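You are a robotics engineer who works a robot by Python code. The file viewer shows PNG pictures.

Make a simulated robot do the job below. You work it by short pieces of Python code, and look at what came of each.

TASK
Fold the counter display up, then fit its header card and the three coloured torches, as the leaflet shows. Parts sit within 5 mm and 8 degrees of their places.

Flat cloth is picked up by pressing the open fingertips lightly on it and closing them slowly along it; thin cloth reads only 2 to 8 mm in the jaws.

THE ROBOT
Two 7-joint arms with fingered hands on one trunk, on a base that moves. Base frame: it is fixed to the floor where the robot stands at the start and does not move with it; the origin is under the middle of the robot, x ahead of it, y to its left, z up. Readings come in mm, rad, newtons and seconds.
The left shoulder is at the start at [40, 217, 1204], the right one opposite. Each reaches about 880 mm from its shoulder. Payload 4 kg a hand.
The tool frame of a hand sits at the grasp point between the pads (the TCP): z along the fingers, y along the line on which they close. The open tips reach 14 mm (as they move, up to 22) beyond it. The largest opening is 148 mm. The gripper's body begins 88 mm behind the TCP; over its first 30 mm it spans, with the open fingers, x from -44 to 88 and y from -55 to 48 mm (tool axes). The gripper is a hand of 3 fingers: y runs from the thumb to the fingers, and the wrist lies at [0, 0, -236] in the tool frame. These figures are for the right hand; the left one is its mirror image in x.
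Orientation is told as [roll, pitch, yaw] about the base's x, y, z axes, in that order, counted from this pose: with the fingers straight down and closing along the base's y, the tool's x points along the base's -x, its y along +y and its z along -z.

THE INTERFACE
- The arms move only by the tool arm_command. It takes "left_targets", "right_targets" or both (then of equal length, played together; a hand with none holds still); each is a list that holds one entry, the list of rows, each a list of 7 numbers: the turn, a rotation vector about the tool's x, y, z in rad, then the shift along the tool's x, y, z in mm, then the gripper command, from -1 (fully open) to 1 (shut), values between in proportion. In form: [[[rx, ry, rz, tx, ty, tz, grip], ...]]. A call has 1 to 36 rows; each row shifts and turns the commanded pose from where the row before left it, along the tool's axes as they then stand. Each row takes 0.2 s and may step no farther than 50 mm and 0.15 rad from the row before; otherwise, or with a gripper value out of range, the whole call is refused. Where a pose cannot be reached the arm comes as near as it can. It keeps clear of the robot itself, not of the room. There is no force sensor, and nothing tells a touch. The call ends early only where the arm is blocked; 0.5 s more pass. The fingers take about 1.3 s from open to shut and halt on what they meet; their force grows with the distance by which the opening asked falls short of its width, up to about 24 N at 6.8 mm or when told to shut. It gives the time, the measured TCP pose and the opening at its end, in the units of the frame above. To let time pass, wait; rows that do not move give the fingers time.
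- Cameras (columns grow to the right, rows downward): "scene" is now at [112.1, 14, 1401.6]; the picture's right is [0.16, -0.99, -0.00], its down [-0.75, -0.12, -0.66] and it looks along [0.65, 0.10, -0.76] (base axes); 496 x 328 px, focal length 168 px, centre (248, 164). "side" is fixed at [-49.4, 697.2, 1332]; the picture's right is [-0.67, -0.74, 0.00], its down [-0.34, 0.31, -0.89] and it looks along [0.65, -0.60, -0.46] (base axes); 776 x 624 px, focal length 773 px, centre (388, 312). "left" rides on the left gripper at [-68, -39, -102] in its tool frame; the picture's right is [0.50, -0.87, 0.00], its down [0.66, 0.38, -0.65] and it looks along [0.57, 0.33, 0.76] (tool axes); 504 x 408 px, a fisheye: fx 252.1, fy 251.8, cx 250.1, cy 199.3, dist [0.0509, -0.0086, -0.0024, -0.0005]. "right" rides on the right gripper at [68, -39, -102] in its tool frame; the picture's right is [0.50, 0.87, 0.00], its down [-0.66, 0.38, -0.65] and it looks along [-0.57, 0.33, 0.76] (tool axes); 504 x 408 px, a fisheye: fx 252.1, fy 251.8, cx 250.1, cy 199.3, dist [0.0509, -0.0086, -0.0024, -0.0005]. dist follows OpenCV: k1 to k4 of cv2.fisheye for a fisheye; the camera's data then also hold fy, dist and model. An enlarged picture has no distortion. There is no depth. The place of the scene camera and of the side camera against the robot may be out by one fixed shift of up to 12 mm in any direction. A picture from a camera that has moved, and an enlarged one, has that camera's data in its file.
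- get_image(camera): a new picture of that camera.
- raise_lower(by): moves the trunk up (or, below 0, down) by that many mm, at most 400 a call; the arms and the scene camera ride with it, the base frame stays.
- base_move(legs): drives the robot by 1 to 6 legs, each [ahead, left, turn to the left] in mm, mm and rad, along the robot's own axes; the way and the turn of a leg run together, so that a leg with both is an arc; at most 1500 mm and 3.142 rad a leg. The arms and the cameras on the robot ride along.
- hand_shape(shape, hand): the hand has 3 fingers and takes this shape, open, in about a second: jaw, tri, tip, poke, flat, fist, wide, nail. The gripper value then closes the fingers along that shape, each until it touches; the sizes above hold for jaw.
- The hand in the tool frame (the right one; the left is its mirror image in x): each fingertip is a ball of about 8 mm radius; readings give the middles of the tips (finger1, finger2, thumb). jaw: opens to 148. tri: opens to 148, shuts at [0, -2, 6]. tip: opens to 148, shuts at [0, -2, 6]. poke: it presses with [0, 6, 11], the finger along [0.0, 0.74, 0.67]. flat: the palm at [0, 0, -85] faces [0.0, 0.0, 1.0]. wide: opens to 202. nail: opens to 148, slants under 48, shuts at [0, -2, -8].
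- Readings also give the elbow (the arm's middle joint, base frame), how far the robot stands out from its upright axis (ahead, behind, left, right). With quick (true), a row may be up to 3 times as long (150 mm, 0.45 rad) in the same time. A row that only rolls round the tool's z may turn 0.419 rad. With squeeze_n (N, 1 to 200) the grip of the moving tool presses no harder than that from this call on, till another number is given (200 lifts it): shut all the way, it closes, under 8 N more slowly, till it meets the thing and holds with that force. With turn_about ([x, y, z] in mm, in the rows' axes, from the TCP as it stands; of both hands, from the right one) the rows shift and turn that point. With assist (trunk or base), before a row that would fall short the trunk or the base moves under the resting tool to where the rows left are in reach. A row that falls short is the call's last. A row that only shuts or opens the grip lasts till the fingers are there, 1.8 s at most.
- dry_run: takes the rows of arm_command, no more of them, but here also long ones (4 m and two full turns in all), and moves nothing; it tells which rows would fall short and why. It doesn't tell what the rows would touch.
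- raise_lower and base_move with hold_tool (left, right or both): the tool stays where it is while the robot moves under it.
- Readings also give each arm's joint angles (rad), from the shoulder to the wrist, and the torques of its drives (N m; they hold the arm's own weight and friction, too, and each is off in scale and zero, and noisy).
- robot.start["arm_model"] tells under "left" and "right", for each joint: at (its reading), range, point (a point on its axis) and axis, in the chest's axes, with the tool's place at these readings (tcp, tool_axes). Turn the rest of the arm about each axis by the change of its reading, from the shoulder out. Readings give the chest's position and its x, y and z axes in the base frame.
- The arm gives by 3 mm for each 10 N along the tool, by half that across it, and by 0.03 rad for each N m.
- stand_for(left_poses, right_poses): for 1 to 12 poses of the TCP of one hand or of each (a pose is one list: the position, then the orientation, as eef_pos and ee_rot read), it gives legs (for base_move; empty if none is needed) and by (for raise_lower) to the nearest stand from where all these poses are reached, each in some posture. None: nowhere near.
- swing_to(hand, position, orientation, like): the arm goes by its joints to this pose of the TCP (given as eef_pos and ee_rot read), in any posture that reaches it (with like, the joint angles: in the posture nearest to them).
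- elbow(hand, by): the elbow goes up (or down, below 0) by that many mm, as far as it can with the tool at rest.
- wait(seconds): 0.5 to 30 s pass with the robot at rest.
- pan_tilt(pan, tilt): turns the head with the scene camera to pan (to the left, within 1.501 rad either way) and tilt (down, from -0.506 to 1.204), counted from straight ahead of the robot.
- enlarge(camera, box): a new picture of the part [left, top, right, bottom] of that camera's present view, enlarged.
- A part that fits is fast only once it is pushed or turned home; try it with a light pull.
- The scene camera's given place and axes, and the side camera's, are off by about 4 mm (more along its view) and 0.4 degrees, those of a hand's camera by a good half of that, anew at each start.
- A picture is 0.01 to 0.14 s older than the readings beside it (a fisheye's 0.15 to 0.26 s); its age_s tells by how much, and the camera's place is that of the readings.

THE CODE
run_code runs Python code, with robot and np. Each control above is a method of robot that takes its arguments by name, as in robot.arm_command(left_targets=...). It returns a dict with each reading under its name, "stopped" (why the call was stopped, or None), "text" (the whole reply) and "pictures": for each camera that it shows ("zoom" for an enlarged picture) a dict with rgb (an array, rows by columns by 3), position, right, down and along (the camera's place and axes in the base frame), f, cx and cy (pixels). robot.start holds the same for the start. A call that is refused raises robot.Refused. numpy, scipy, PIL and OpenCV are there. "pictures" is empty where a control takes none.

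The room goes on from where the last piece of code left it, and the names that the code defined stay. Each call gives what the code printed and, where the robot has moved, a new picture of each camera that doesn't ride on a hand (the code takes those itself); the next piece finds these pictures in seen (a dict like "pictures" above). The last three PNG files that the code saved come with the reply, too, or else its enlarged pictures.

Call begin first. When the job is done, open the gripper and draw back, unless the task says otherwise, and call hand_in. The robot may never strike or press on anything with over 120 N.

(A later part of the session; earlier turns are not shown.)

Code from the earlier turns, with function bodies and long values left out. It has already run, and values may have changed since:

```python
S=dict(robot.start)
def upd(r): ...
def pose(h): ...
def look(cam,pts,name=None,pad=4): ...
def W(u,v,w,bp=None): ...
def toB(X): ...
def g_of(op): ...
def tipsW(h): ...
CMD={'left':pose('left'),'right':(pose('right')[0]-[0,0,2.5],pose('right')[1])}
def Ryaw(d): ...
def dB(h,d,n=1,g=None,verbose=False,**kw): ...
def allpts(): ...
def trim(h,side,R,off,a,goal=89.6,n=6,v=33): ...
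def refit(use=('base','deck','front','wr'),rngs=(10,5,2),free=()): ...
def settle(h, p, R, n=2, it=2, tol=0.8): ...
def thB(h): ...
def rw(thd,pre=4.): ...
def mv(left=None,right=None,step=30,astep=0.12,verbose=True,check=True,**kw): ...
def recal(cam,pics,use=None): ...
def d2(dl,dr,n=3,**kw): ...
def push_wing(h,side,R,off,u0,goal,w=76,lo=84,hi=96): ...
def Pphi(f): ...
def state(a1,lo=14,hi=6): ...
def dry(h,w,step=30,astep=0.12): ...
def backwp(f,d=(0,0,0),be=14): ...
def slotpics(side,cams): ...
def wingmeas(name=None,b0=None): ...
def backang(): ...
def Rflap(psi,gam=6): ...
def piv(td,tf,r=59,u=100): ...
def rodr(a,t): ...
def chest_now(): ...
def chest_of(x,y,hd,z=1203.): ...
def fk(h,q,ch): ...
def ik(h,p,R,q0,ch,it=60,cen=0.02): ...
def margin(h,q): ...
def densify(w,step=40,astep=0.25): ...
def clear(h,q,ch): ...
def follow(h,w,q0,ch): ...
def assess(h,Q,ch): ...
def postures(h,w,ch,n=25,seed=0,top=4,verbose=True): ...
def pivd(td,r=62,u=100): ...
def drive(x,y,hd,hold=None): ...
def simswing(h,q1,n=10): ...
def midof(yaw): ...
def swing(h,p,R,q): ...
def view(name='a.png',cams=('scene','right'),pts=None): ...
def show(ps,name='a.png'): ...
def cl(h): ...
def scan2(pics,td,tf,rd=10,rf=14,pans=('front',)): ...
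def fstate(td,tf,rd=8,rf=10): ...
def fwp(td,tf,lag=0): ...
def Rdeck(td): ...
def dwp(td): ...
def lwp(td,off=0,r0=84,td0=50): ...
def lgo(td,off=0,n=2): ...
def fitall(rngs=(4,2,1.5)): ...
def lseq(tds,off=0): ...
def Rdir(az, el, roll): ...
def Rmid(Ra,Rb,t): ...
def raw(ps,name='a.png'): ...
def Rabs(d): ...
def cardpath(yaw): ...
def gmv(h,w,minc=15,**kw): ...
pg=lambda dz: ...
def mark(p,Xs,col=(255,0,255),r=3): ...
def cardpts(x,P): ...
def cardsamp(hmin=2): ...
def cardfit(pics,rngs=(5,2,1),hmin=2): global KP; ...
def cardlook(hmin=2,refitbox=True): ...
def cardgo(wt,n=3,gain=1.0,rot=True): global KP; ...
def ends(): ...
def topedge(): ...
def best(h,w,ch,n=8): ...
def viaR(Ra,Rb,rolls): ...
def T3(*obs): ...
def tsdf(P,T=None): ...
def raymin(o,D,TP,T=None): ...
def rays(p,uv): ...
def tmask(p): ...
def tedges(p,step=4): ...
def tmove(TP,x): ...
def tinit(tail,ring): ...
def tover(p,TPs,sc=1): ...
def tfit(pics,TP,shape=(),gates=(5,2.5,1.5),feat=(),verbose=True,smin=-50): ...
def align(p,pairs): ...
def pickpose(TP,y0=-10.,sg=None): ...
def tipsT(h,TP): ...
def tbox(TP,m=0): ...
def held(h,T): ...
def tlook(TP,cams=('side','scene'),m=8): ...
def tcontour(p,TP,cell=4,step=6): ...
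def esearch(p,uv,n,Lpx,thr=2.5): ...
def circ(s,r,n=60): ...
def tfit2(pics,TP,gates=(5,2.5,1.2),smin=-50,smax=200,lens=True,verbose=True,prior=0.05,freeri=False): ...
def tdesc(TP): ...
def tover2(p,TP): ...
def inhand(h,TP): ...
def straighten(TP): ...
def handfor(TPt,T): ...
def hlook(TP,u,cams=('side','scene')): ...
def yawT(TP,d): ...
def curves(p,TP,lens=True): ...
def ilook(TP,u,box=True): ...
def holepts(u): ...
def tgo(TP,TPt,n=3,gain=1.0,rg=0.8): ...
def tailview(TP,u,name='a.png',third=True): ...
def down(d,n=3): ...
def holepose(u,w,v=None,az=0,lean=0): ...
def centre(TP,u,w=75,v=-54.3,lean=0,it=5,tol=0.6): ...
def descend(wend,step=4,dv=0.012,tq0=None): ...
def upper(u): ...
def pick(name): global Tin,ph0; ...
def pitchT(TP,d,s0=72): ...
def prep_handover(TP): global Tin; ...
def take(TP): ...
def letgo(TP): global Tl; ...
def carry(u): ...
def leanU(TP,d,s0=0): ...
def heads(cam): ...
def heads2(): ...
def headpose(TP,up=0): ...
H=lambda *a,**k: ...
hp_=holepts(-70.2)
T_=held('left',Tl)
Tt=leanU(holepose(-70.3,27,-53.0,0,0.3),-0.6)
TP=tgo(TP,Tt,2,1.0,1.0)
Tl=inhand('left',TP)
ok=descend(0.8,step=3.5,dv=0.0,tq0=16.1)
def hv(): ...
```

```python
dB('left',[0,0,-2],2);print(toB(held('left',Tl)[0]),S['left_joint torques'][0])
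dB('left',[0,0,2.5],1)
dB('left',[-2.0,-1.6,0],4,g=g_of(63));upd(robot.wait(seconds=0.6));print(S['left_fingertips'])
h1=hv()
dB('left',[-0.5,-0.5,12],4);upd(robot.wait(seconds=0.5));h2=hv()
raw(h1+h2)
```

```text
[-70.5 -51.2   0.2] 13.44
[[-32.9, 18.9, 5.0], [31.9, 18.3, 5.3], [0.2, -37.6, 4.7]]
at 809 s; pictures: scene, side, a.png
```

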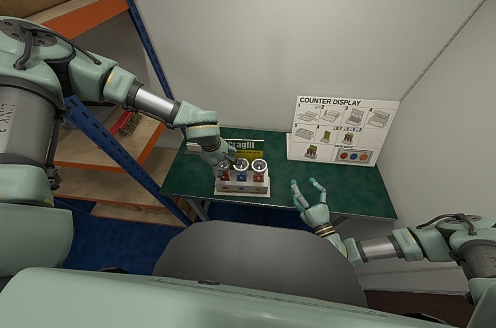

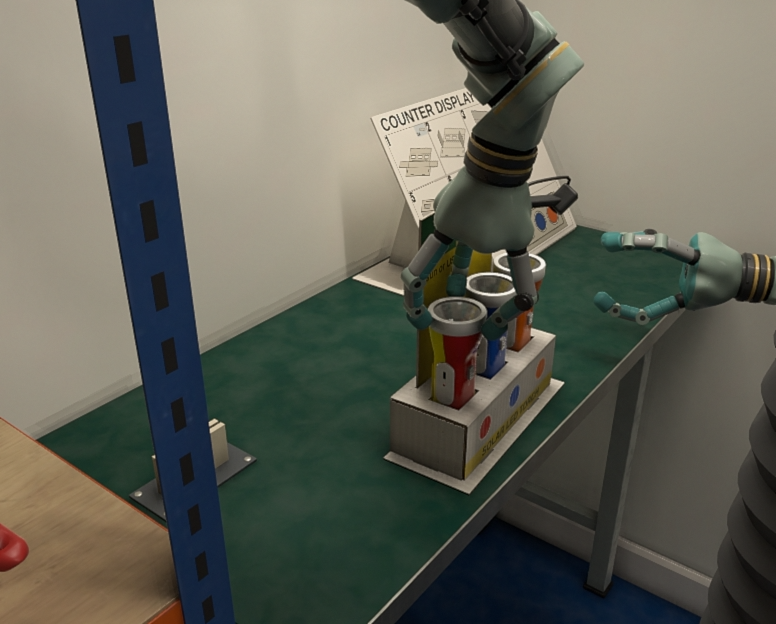

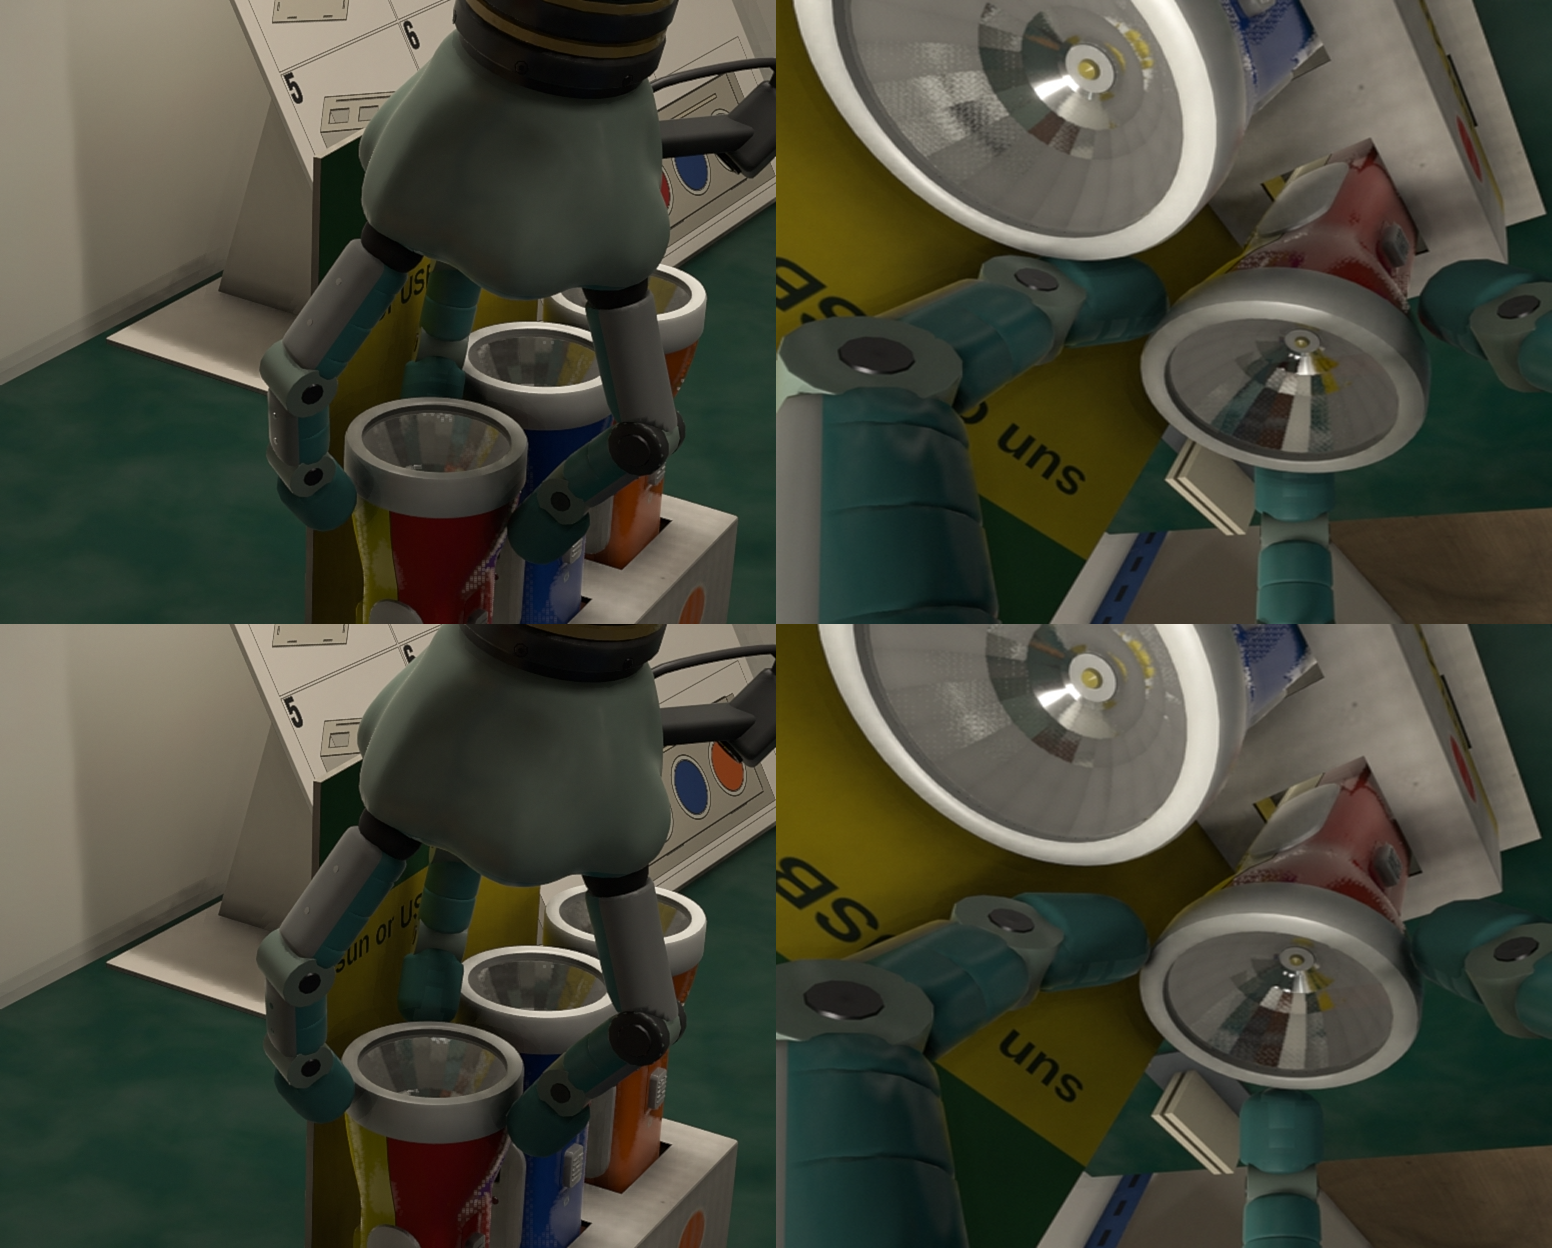

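```python
dB('left',[0,-3,25],3);gmv('left',[(W(-65,-85,290),None,None,4)])
gmv('left',[(W(0,-75,390),Ryaw(-30),g_of(100))])
upd(robot.wait(seconds=2))
allb=np.vstack([allpts(),[W(-85,-14,265),W(85,-14,265),W(-100,-85,175),W(100,-85,175)]])
f1=look('side',allb,'a.png',10);f2=look('scene',allb,None,6);f3=look('left',np.vstack([allpts(),[W(-100,-85,175),W(100,-85,175),W(-100,-20,175),W(100,-20,175)]]),None,10)
raw([f2,f3],'b.png')
```

```text
left [240.2, 402.2, 1445.4] {'shelf': 48} [2.08, 0.57, -2.14, 2.24, -2.0, 1.28, -1.8]
left [258.4, 342.6, 1486.1] {'shelf': 96} [2.15, 0.4, -1.95, 1.84, -1.55, 1.58, -1.23]
at 816 s; pictures: scene, side, a.png, b.png
```

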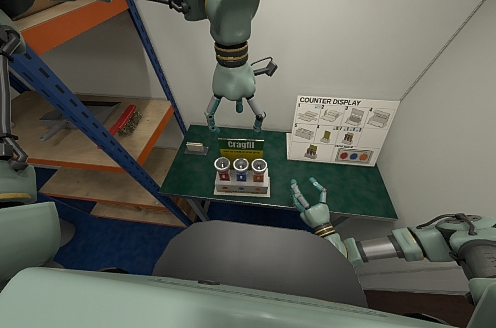

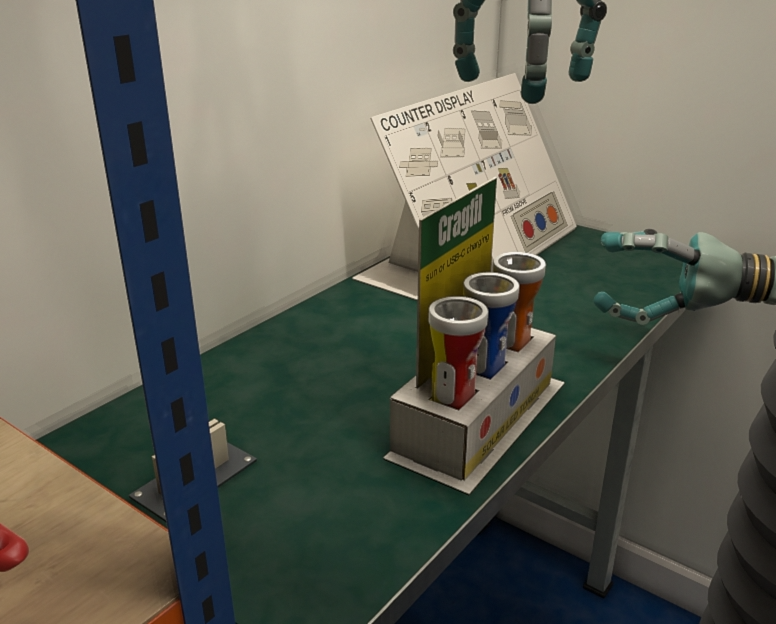

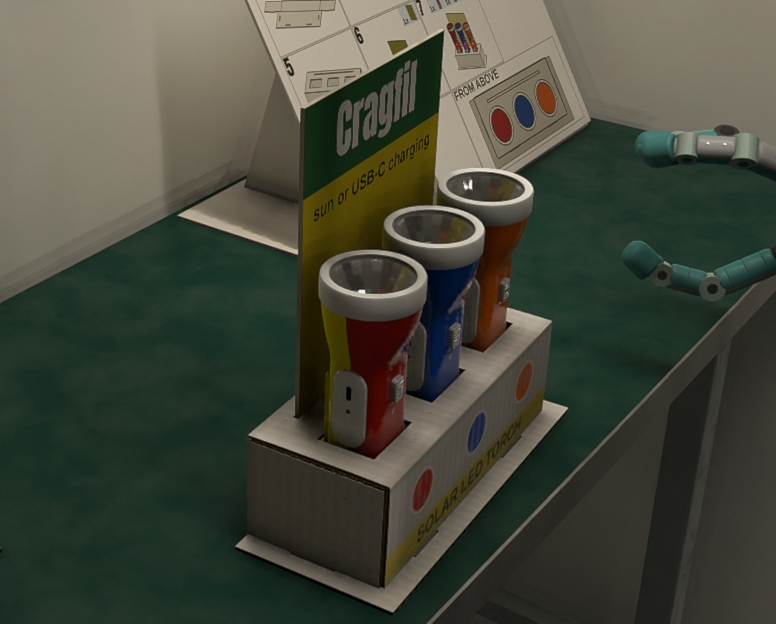

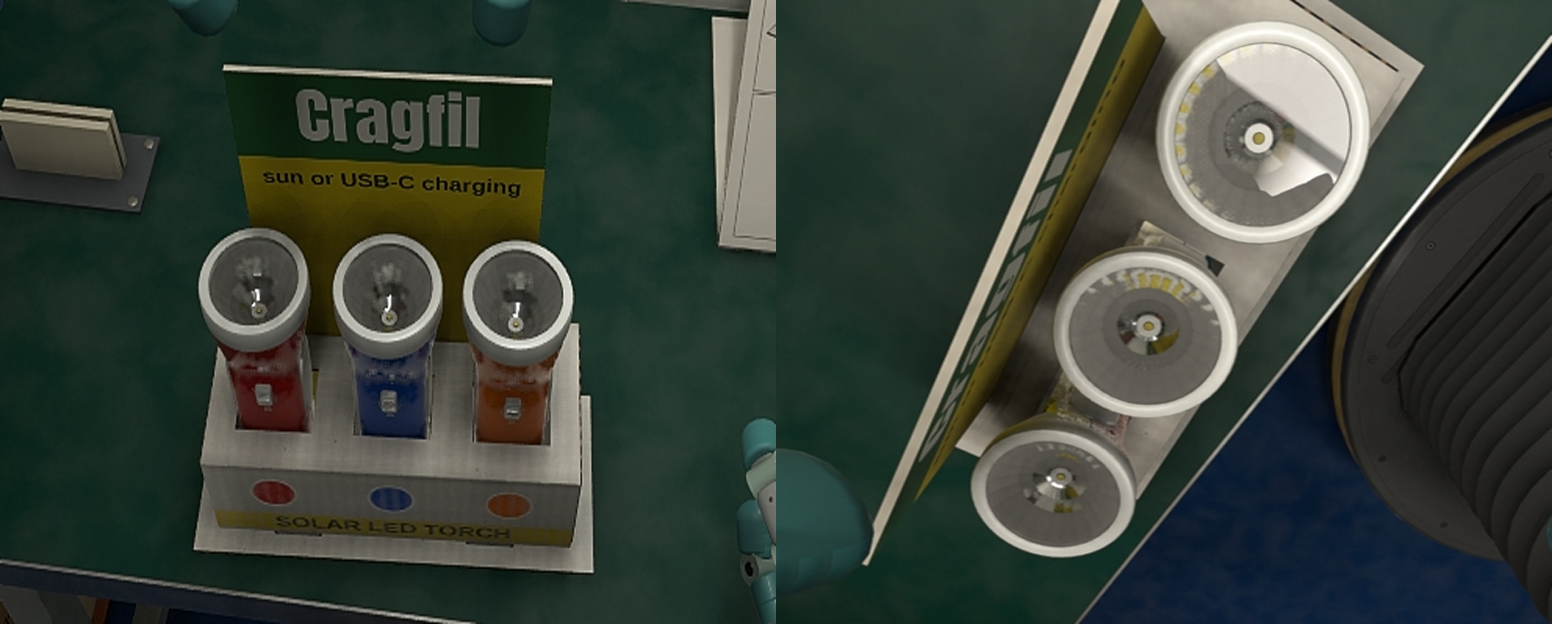

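```python
import inspect
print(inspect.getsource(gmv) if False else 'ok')
for h in ('left','right'):
    print(h, np.round(CMD[h][0],1), np.round(toB(CMD[h][0]),1))
r=robot.get_image(camera='side')
from PIL import Image
Image.fromarray(r['pictures']['side']['rgb']).save('side_now.png')
r=robot.get_image(camera='scene')
Image.fromarray(r['pictures']['scene']['rgb']).save('scene_now.png')
print(r['text'][:1500])
```

```text
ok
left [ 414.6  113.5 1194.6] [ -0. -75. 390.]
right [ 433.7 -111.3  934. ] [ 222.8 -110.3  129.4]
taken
at 816 s; pictures: side_now.png, scene_now.png
```

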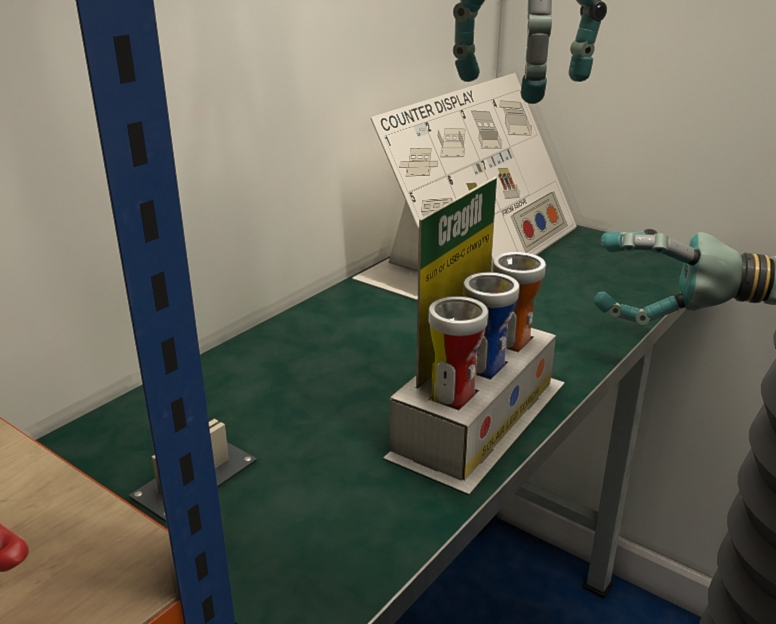

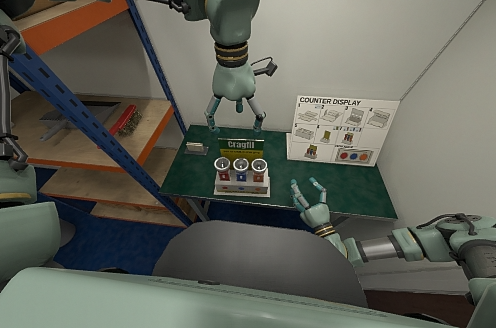

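```python
r=robot.enlarge(camera='scene',box=[282,90,402,170])
Image.fromarray(r['pictures']['zoom']['rgb']).save('z_leaf.png')
r=robot.enlarge(camera='scene',box=[195,130,295,200])
Image.fromarray(r['pictures']['zoom']['rgb']).save('z_disp.png')
r=robot.enlarge(camera='side',box=[370,230,590,500])
Image.fromarray(r['pictures']['zoom']['rgb']).save('z_side.png')
```

```text
at 816 s; pictures: z_leaf.png, z_disp.png, z_side.png
```

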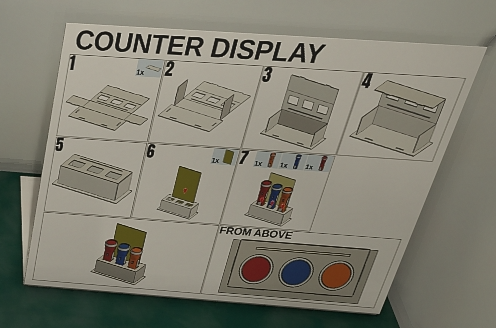

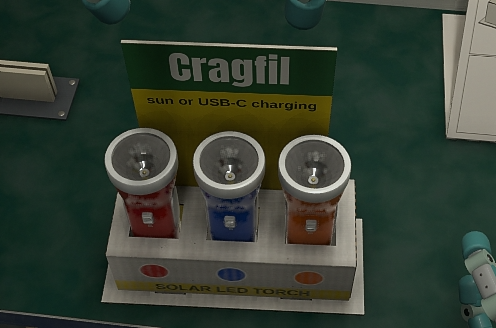

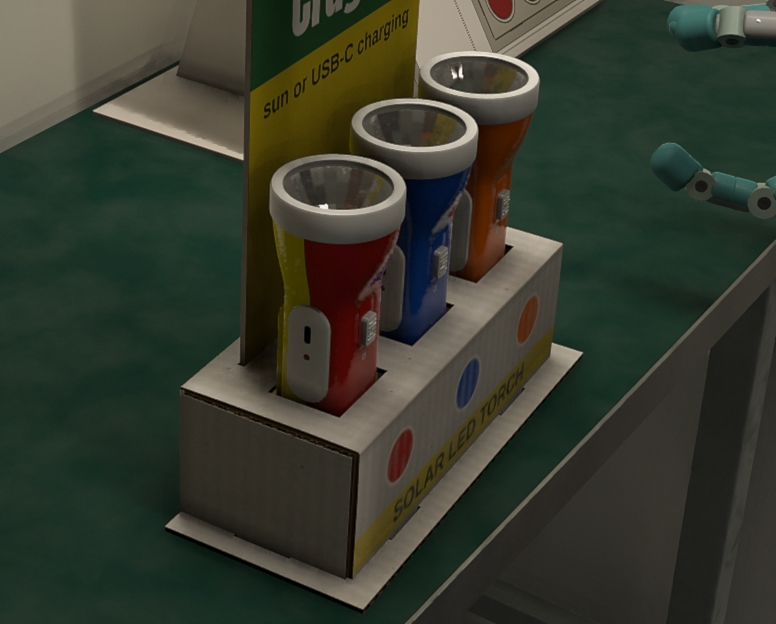

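```python
try:
    r1=gmv('left',[(W(0,-130,400),None,-1)])
    print('left',None if r1 is None else (r1.get('stopped') if isinstance(r1,dict) else r1))
except Exception as e:
    print('L',repr(e))
try:
    r2=gmv('right',[(CMD['right'][0]+np.array([0,0,80.]),None,g_of(78)),(CMD['right'][0]+np.array([0,0,90.]),None,-1)])
    print('right',None if r2 is None else (r2.get('stopped') if isinstance(r2,dict) else r2))
except Exception as e:
    print('R',repr(e))
for h in ('left','right'):
    print(h, np.round(CMD[h][0],1), np.round(toB(CMD[h][0]),1))
r=robot.wait(seconds=2)
print(r['text'][:1500])
```

```text
left [243.4, 352.9, 1495.9] {'shelf': 93} [2.19, 0.43, -1.88, 2.02, -1.54, 1.57, -1.06]
left None
right [309.8, -476.2, 1151.9] {'right': 33, 'body': 110} [0.99, 0.89, -2.17, 2.29, -0.69, -1.64, 0.7]
right None
left [ 361.2  100.3 1204.6] [   0. -130.  400.]
right [ 433.7 -111.3 1024. ] [ 222.8 -110.3  219.4]
time: 820.6
left_eef_pos: [359.8, 99.2, 1203.8]
left_ee_rot: [-0.002, -0.002, -0.284]
left_opening: 147.9
left_shape: jaw
left_fingertips: [[-71.3, 40.8, 6.0], [70.9, 40.9, 6.1], [-0.4, -81.6, 6.5]]
left_joint angles: [2.196, 0.433, -1.881, 2.023, -1.532, 1.574, -1.063]
left_joint torques: [14.44, -0.22, 6.49, -2.16, -0.18, -0.14, -0.04]
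left_elbow: [244.4, 350.2, 1497.0]
right_eef_pos: [433.1, -112.0, 1023.8]
right_ee_rot: [-1.714, -1.368, 2.312]
right_opening: 147.8
right_shape: jaw
right_fingertips: [[70.8, 40.6, 6.5], [-70.4, 40.7, 6.2], [0.5, -81.8, 5.7]]
right_joint angles: [0.991, 0.89, -2.168, 2.292, -0.688, -1.641, 0.705]
right_joint torques: [8.88, 2.46, 3.67, 5.25, -0.71, -0.58, -0.08]
right_elbow: [309.8, -476.2, 1151.9]
trunk travel left (down, up): [-471.0, 34.0]
robot x, y, heading: [-14.5, -42.2, 0.18]
stands out: [485.0, 276.0, 410.0, 561.0]
chest position: [-7.4, -44.4, 1301.0]
chest axes: [[0.9841, 0.1776, -0.0037], [-0.1776, 0.9841, 0.0008], [0.0038, -0.0001, 1.0]]
head pan, tilt: [0.12, 0.949]
at 821 s; pictures: scene, side
```

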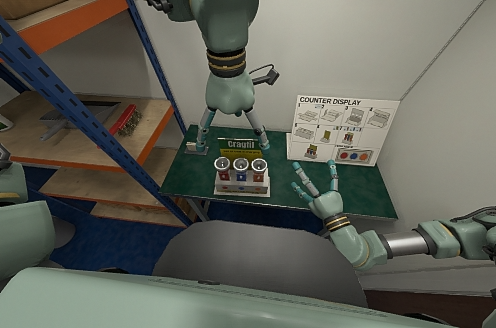

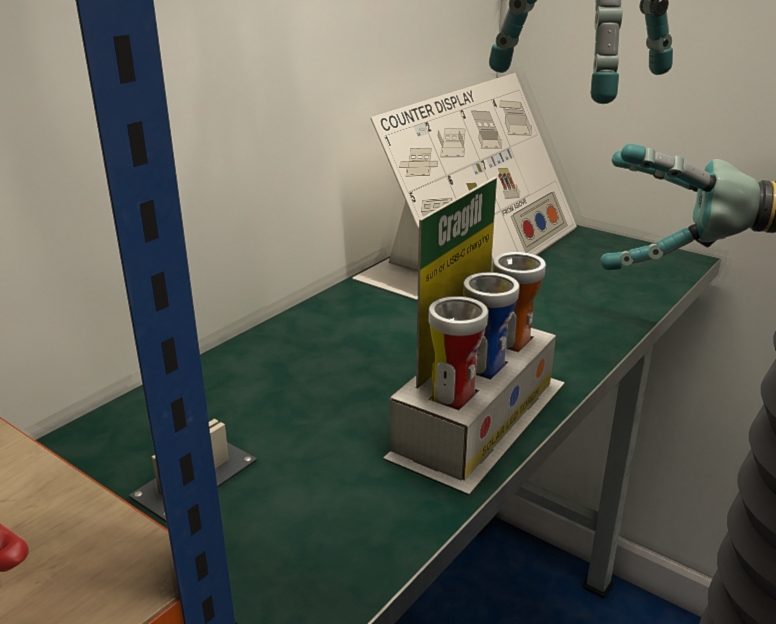

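Request:
hand_in()

```text
Handed in.
```

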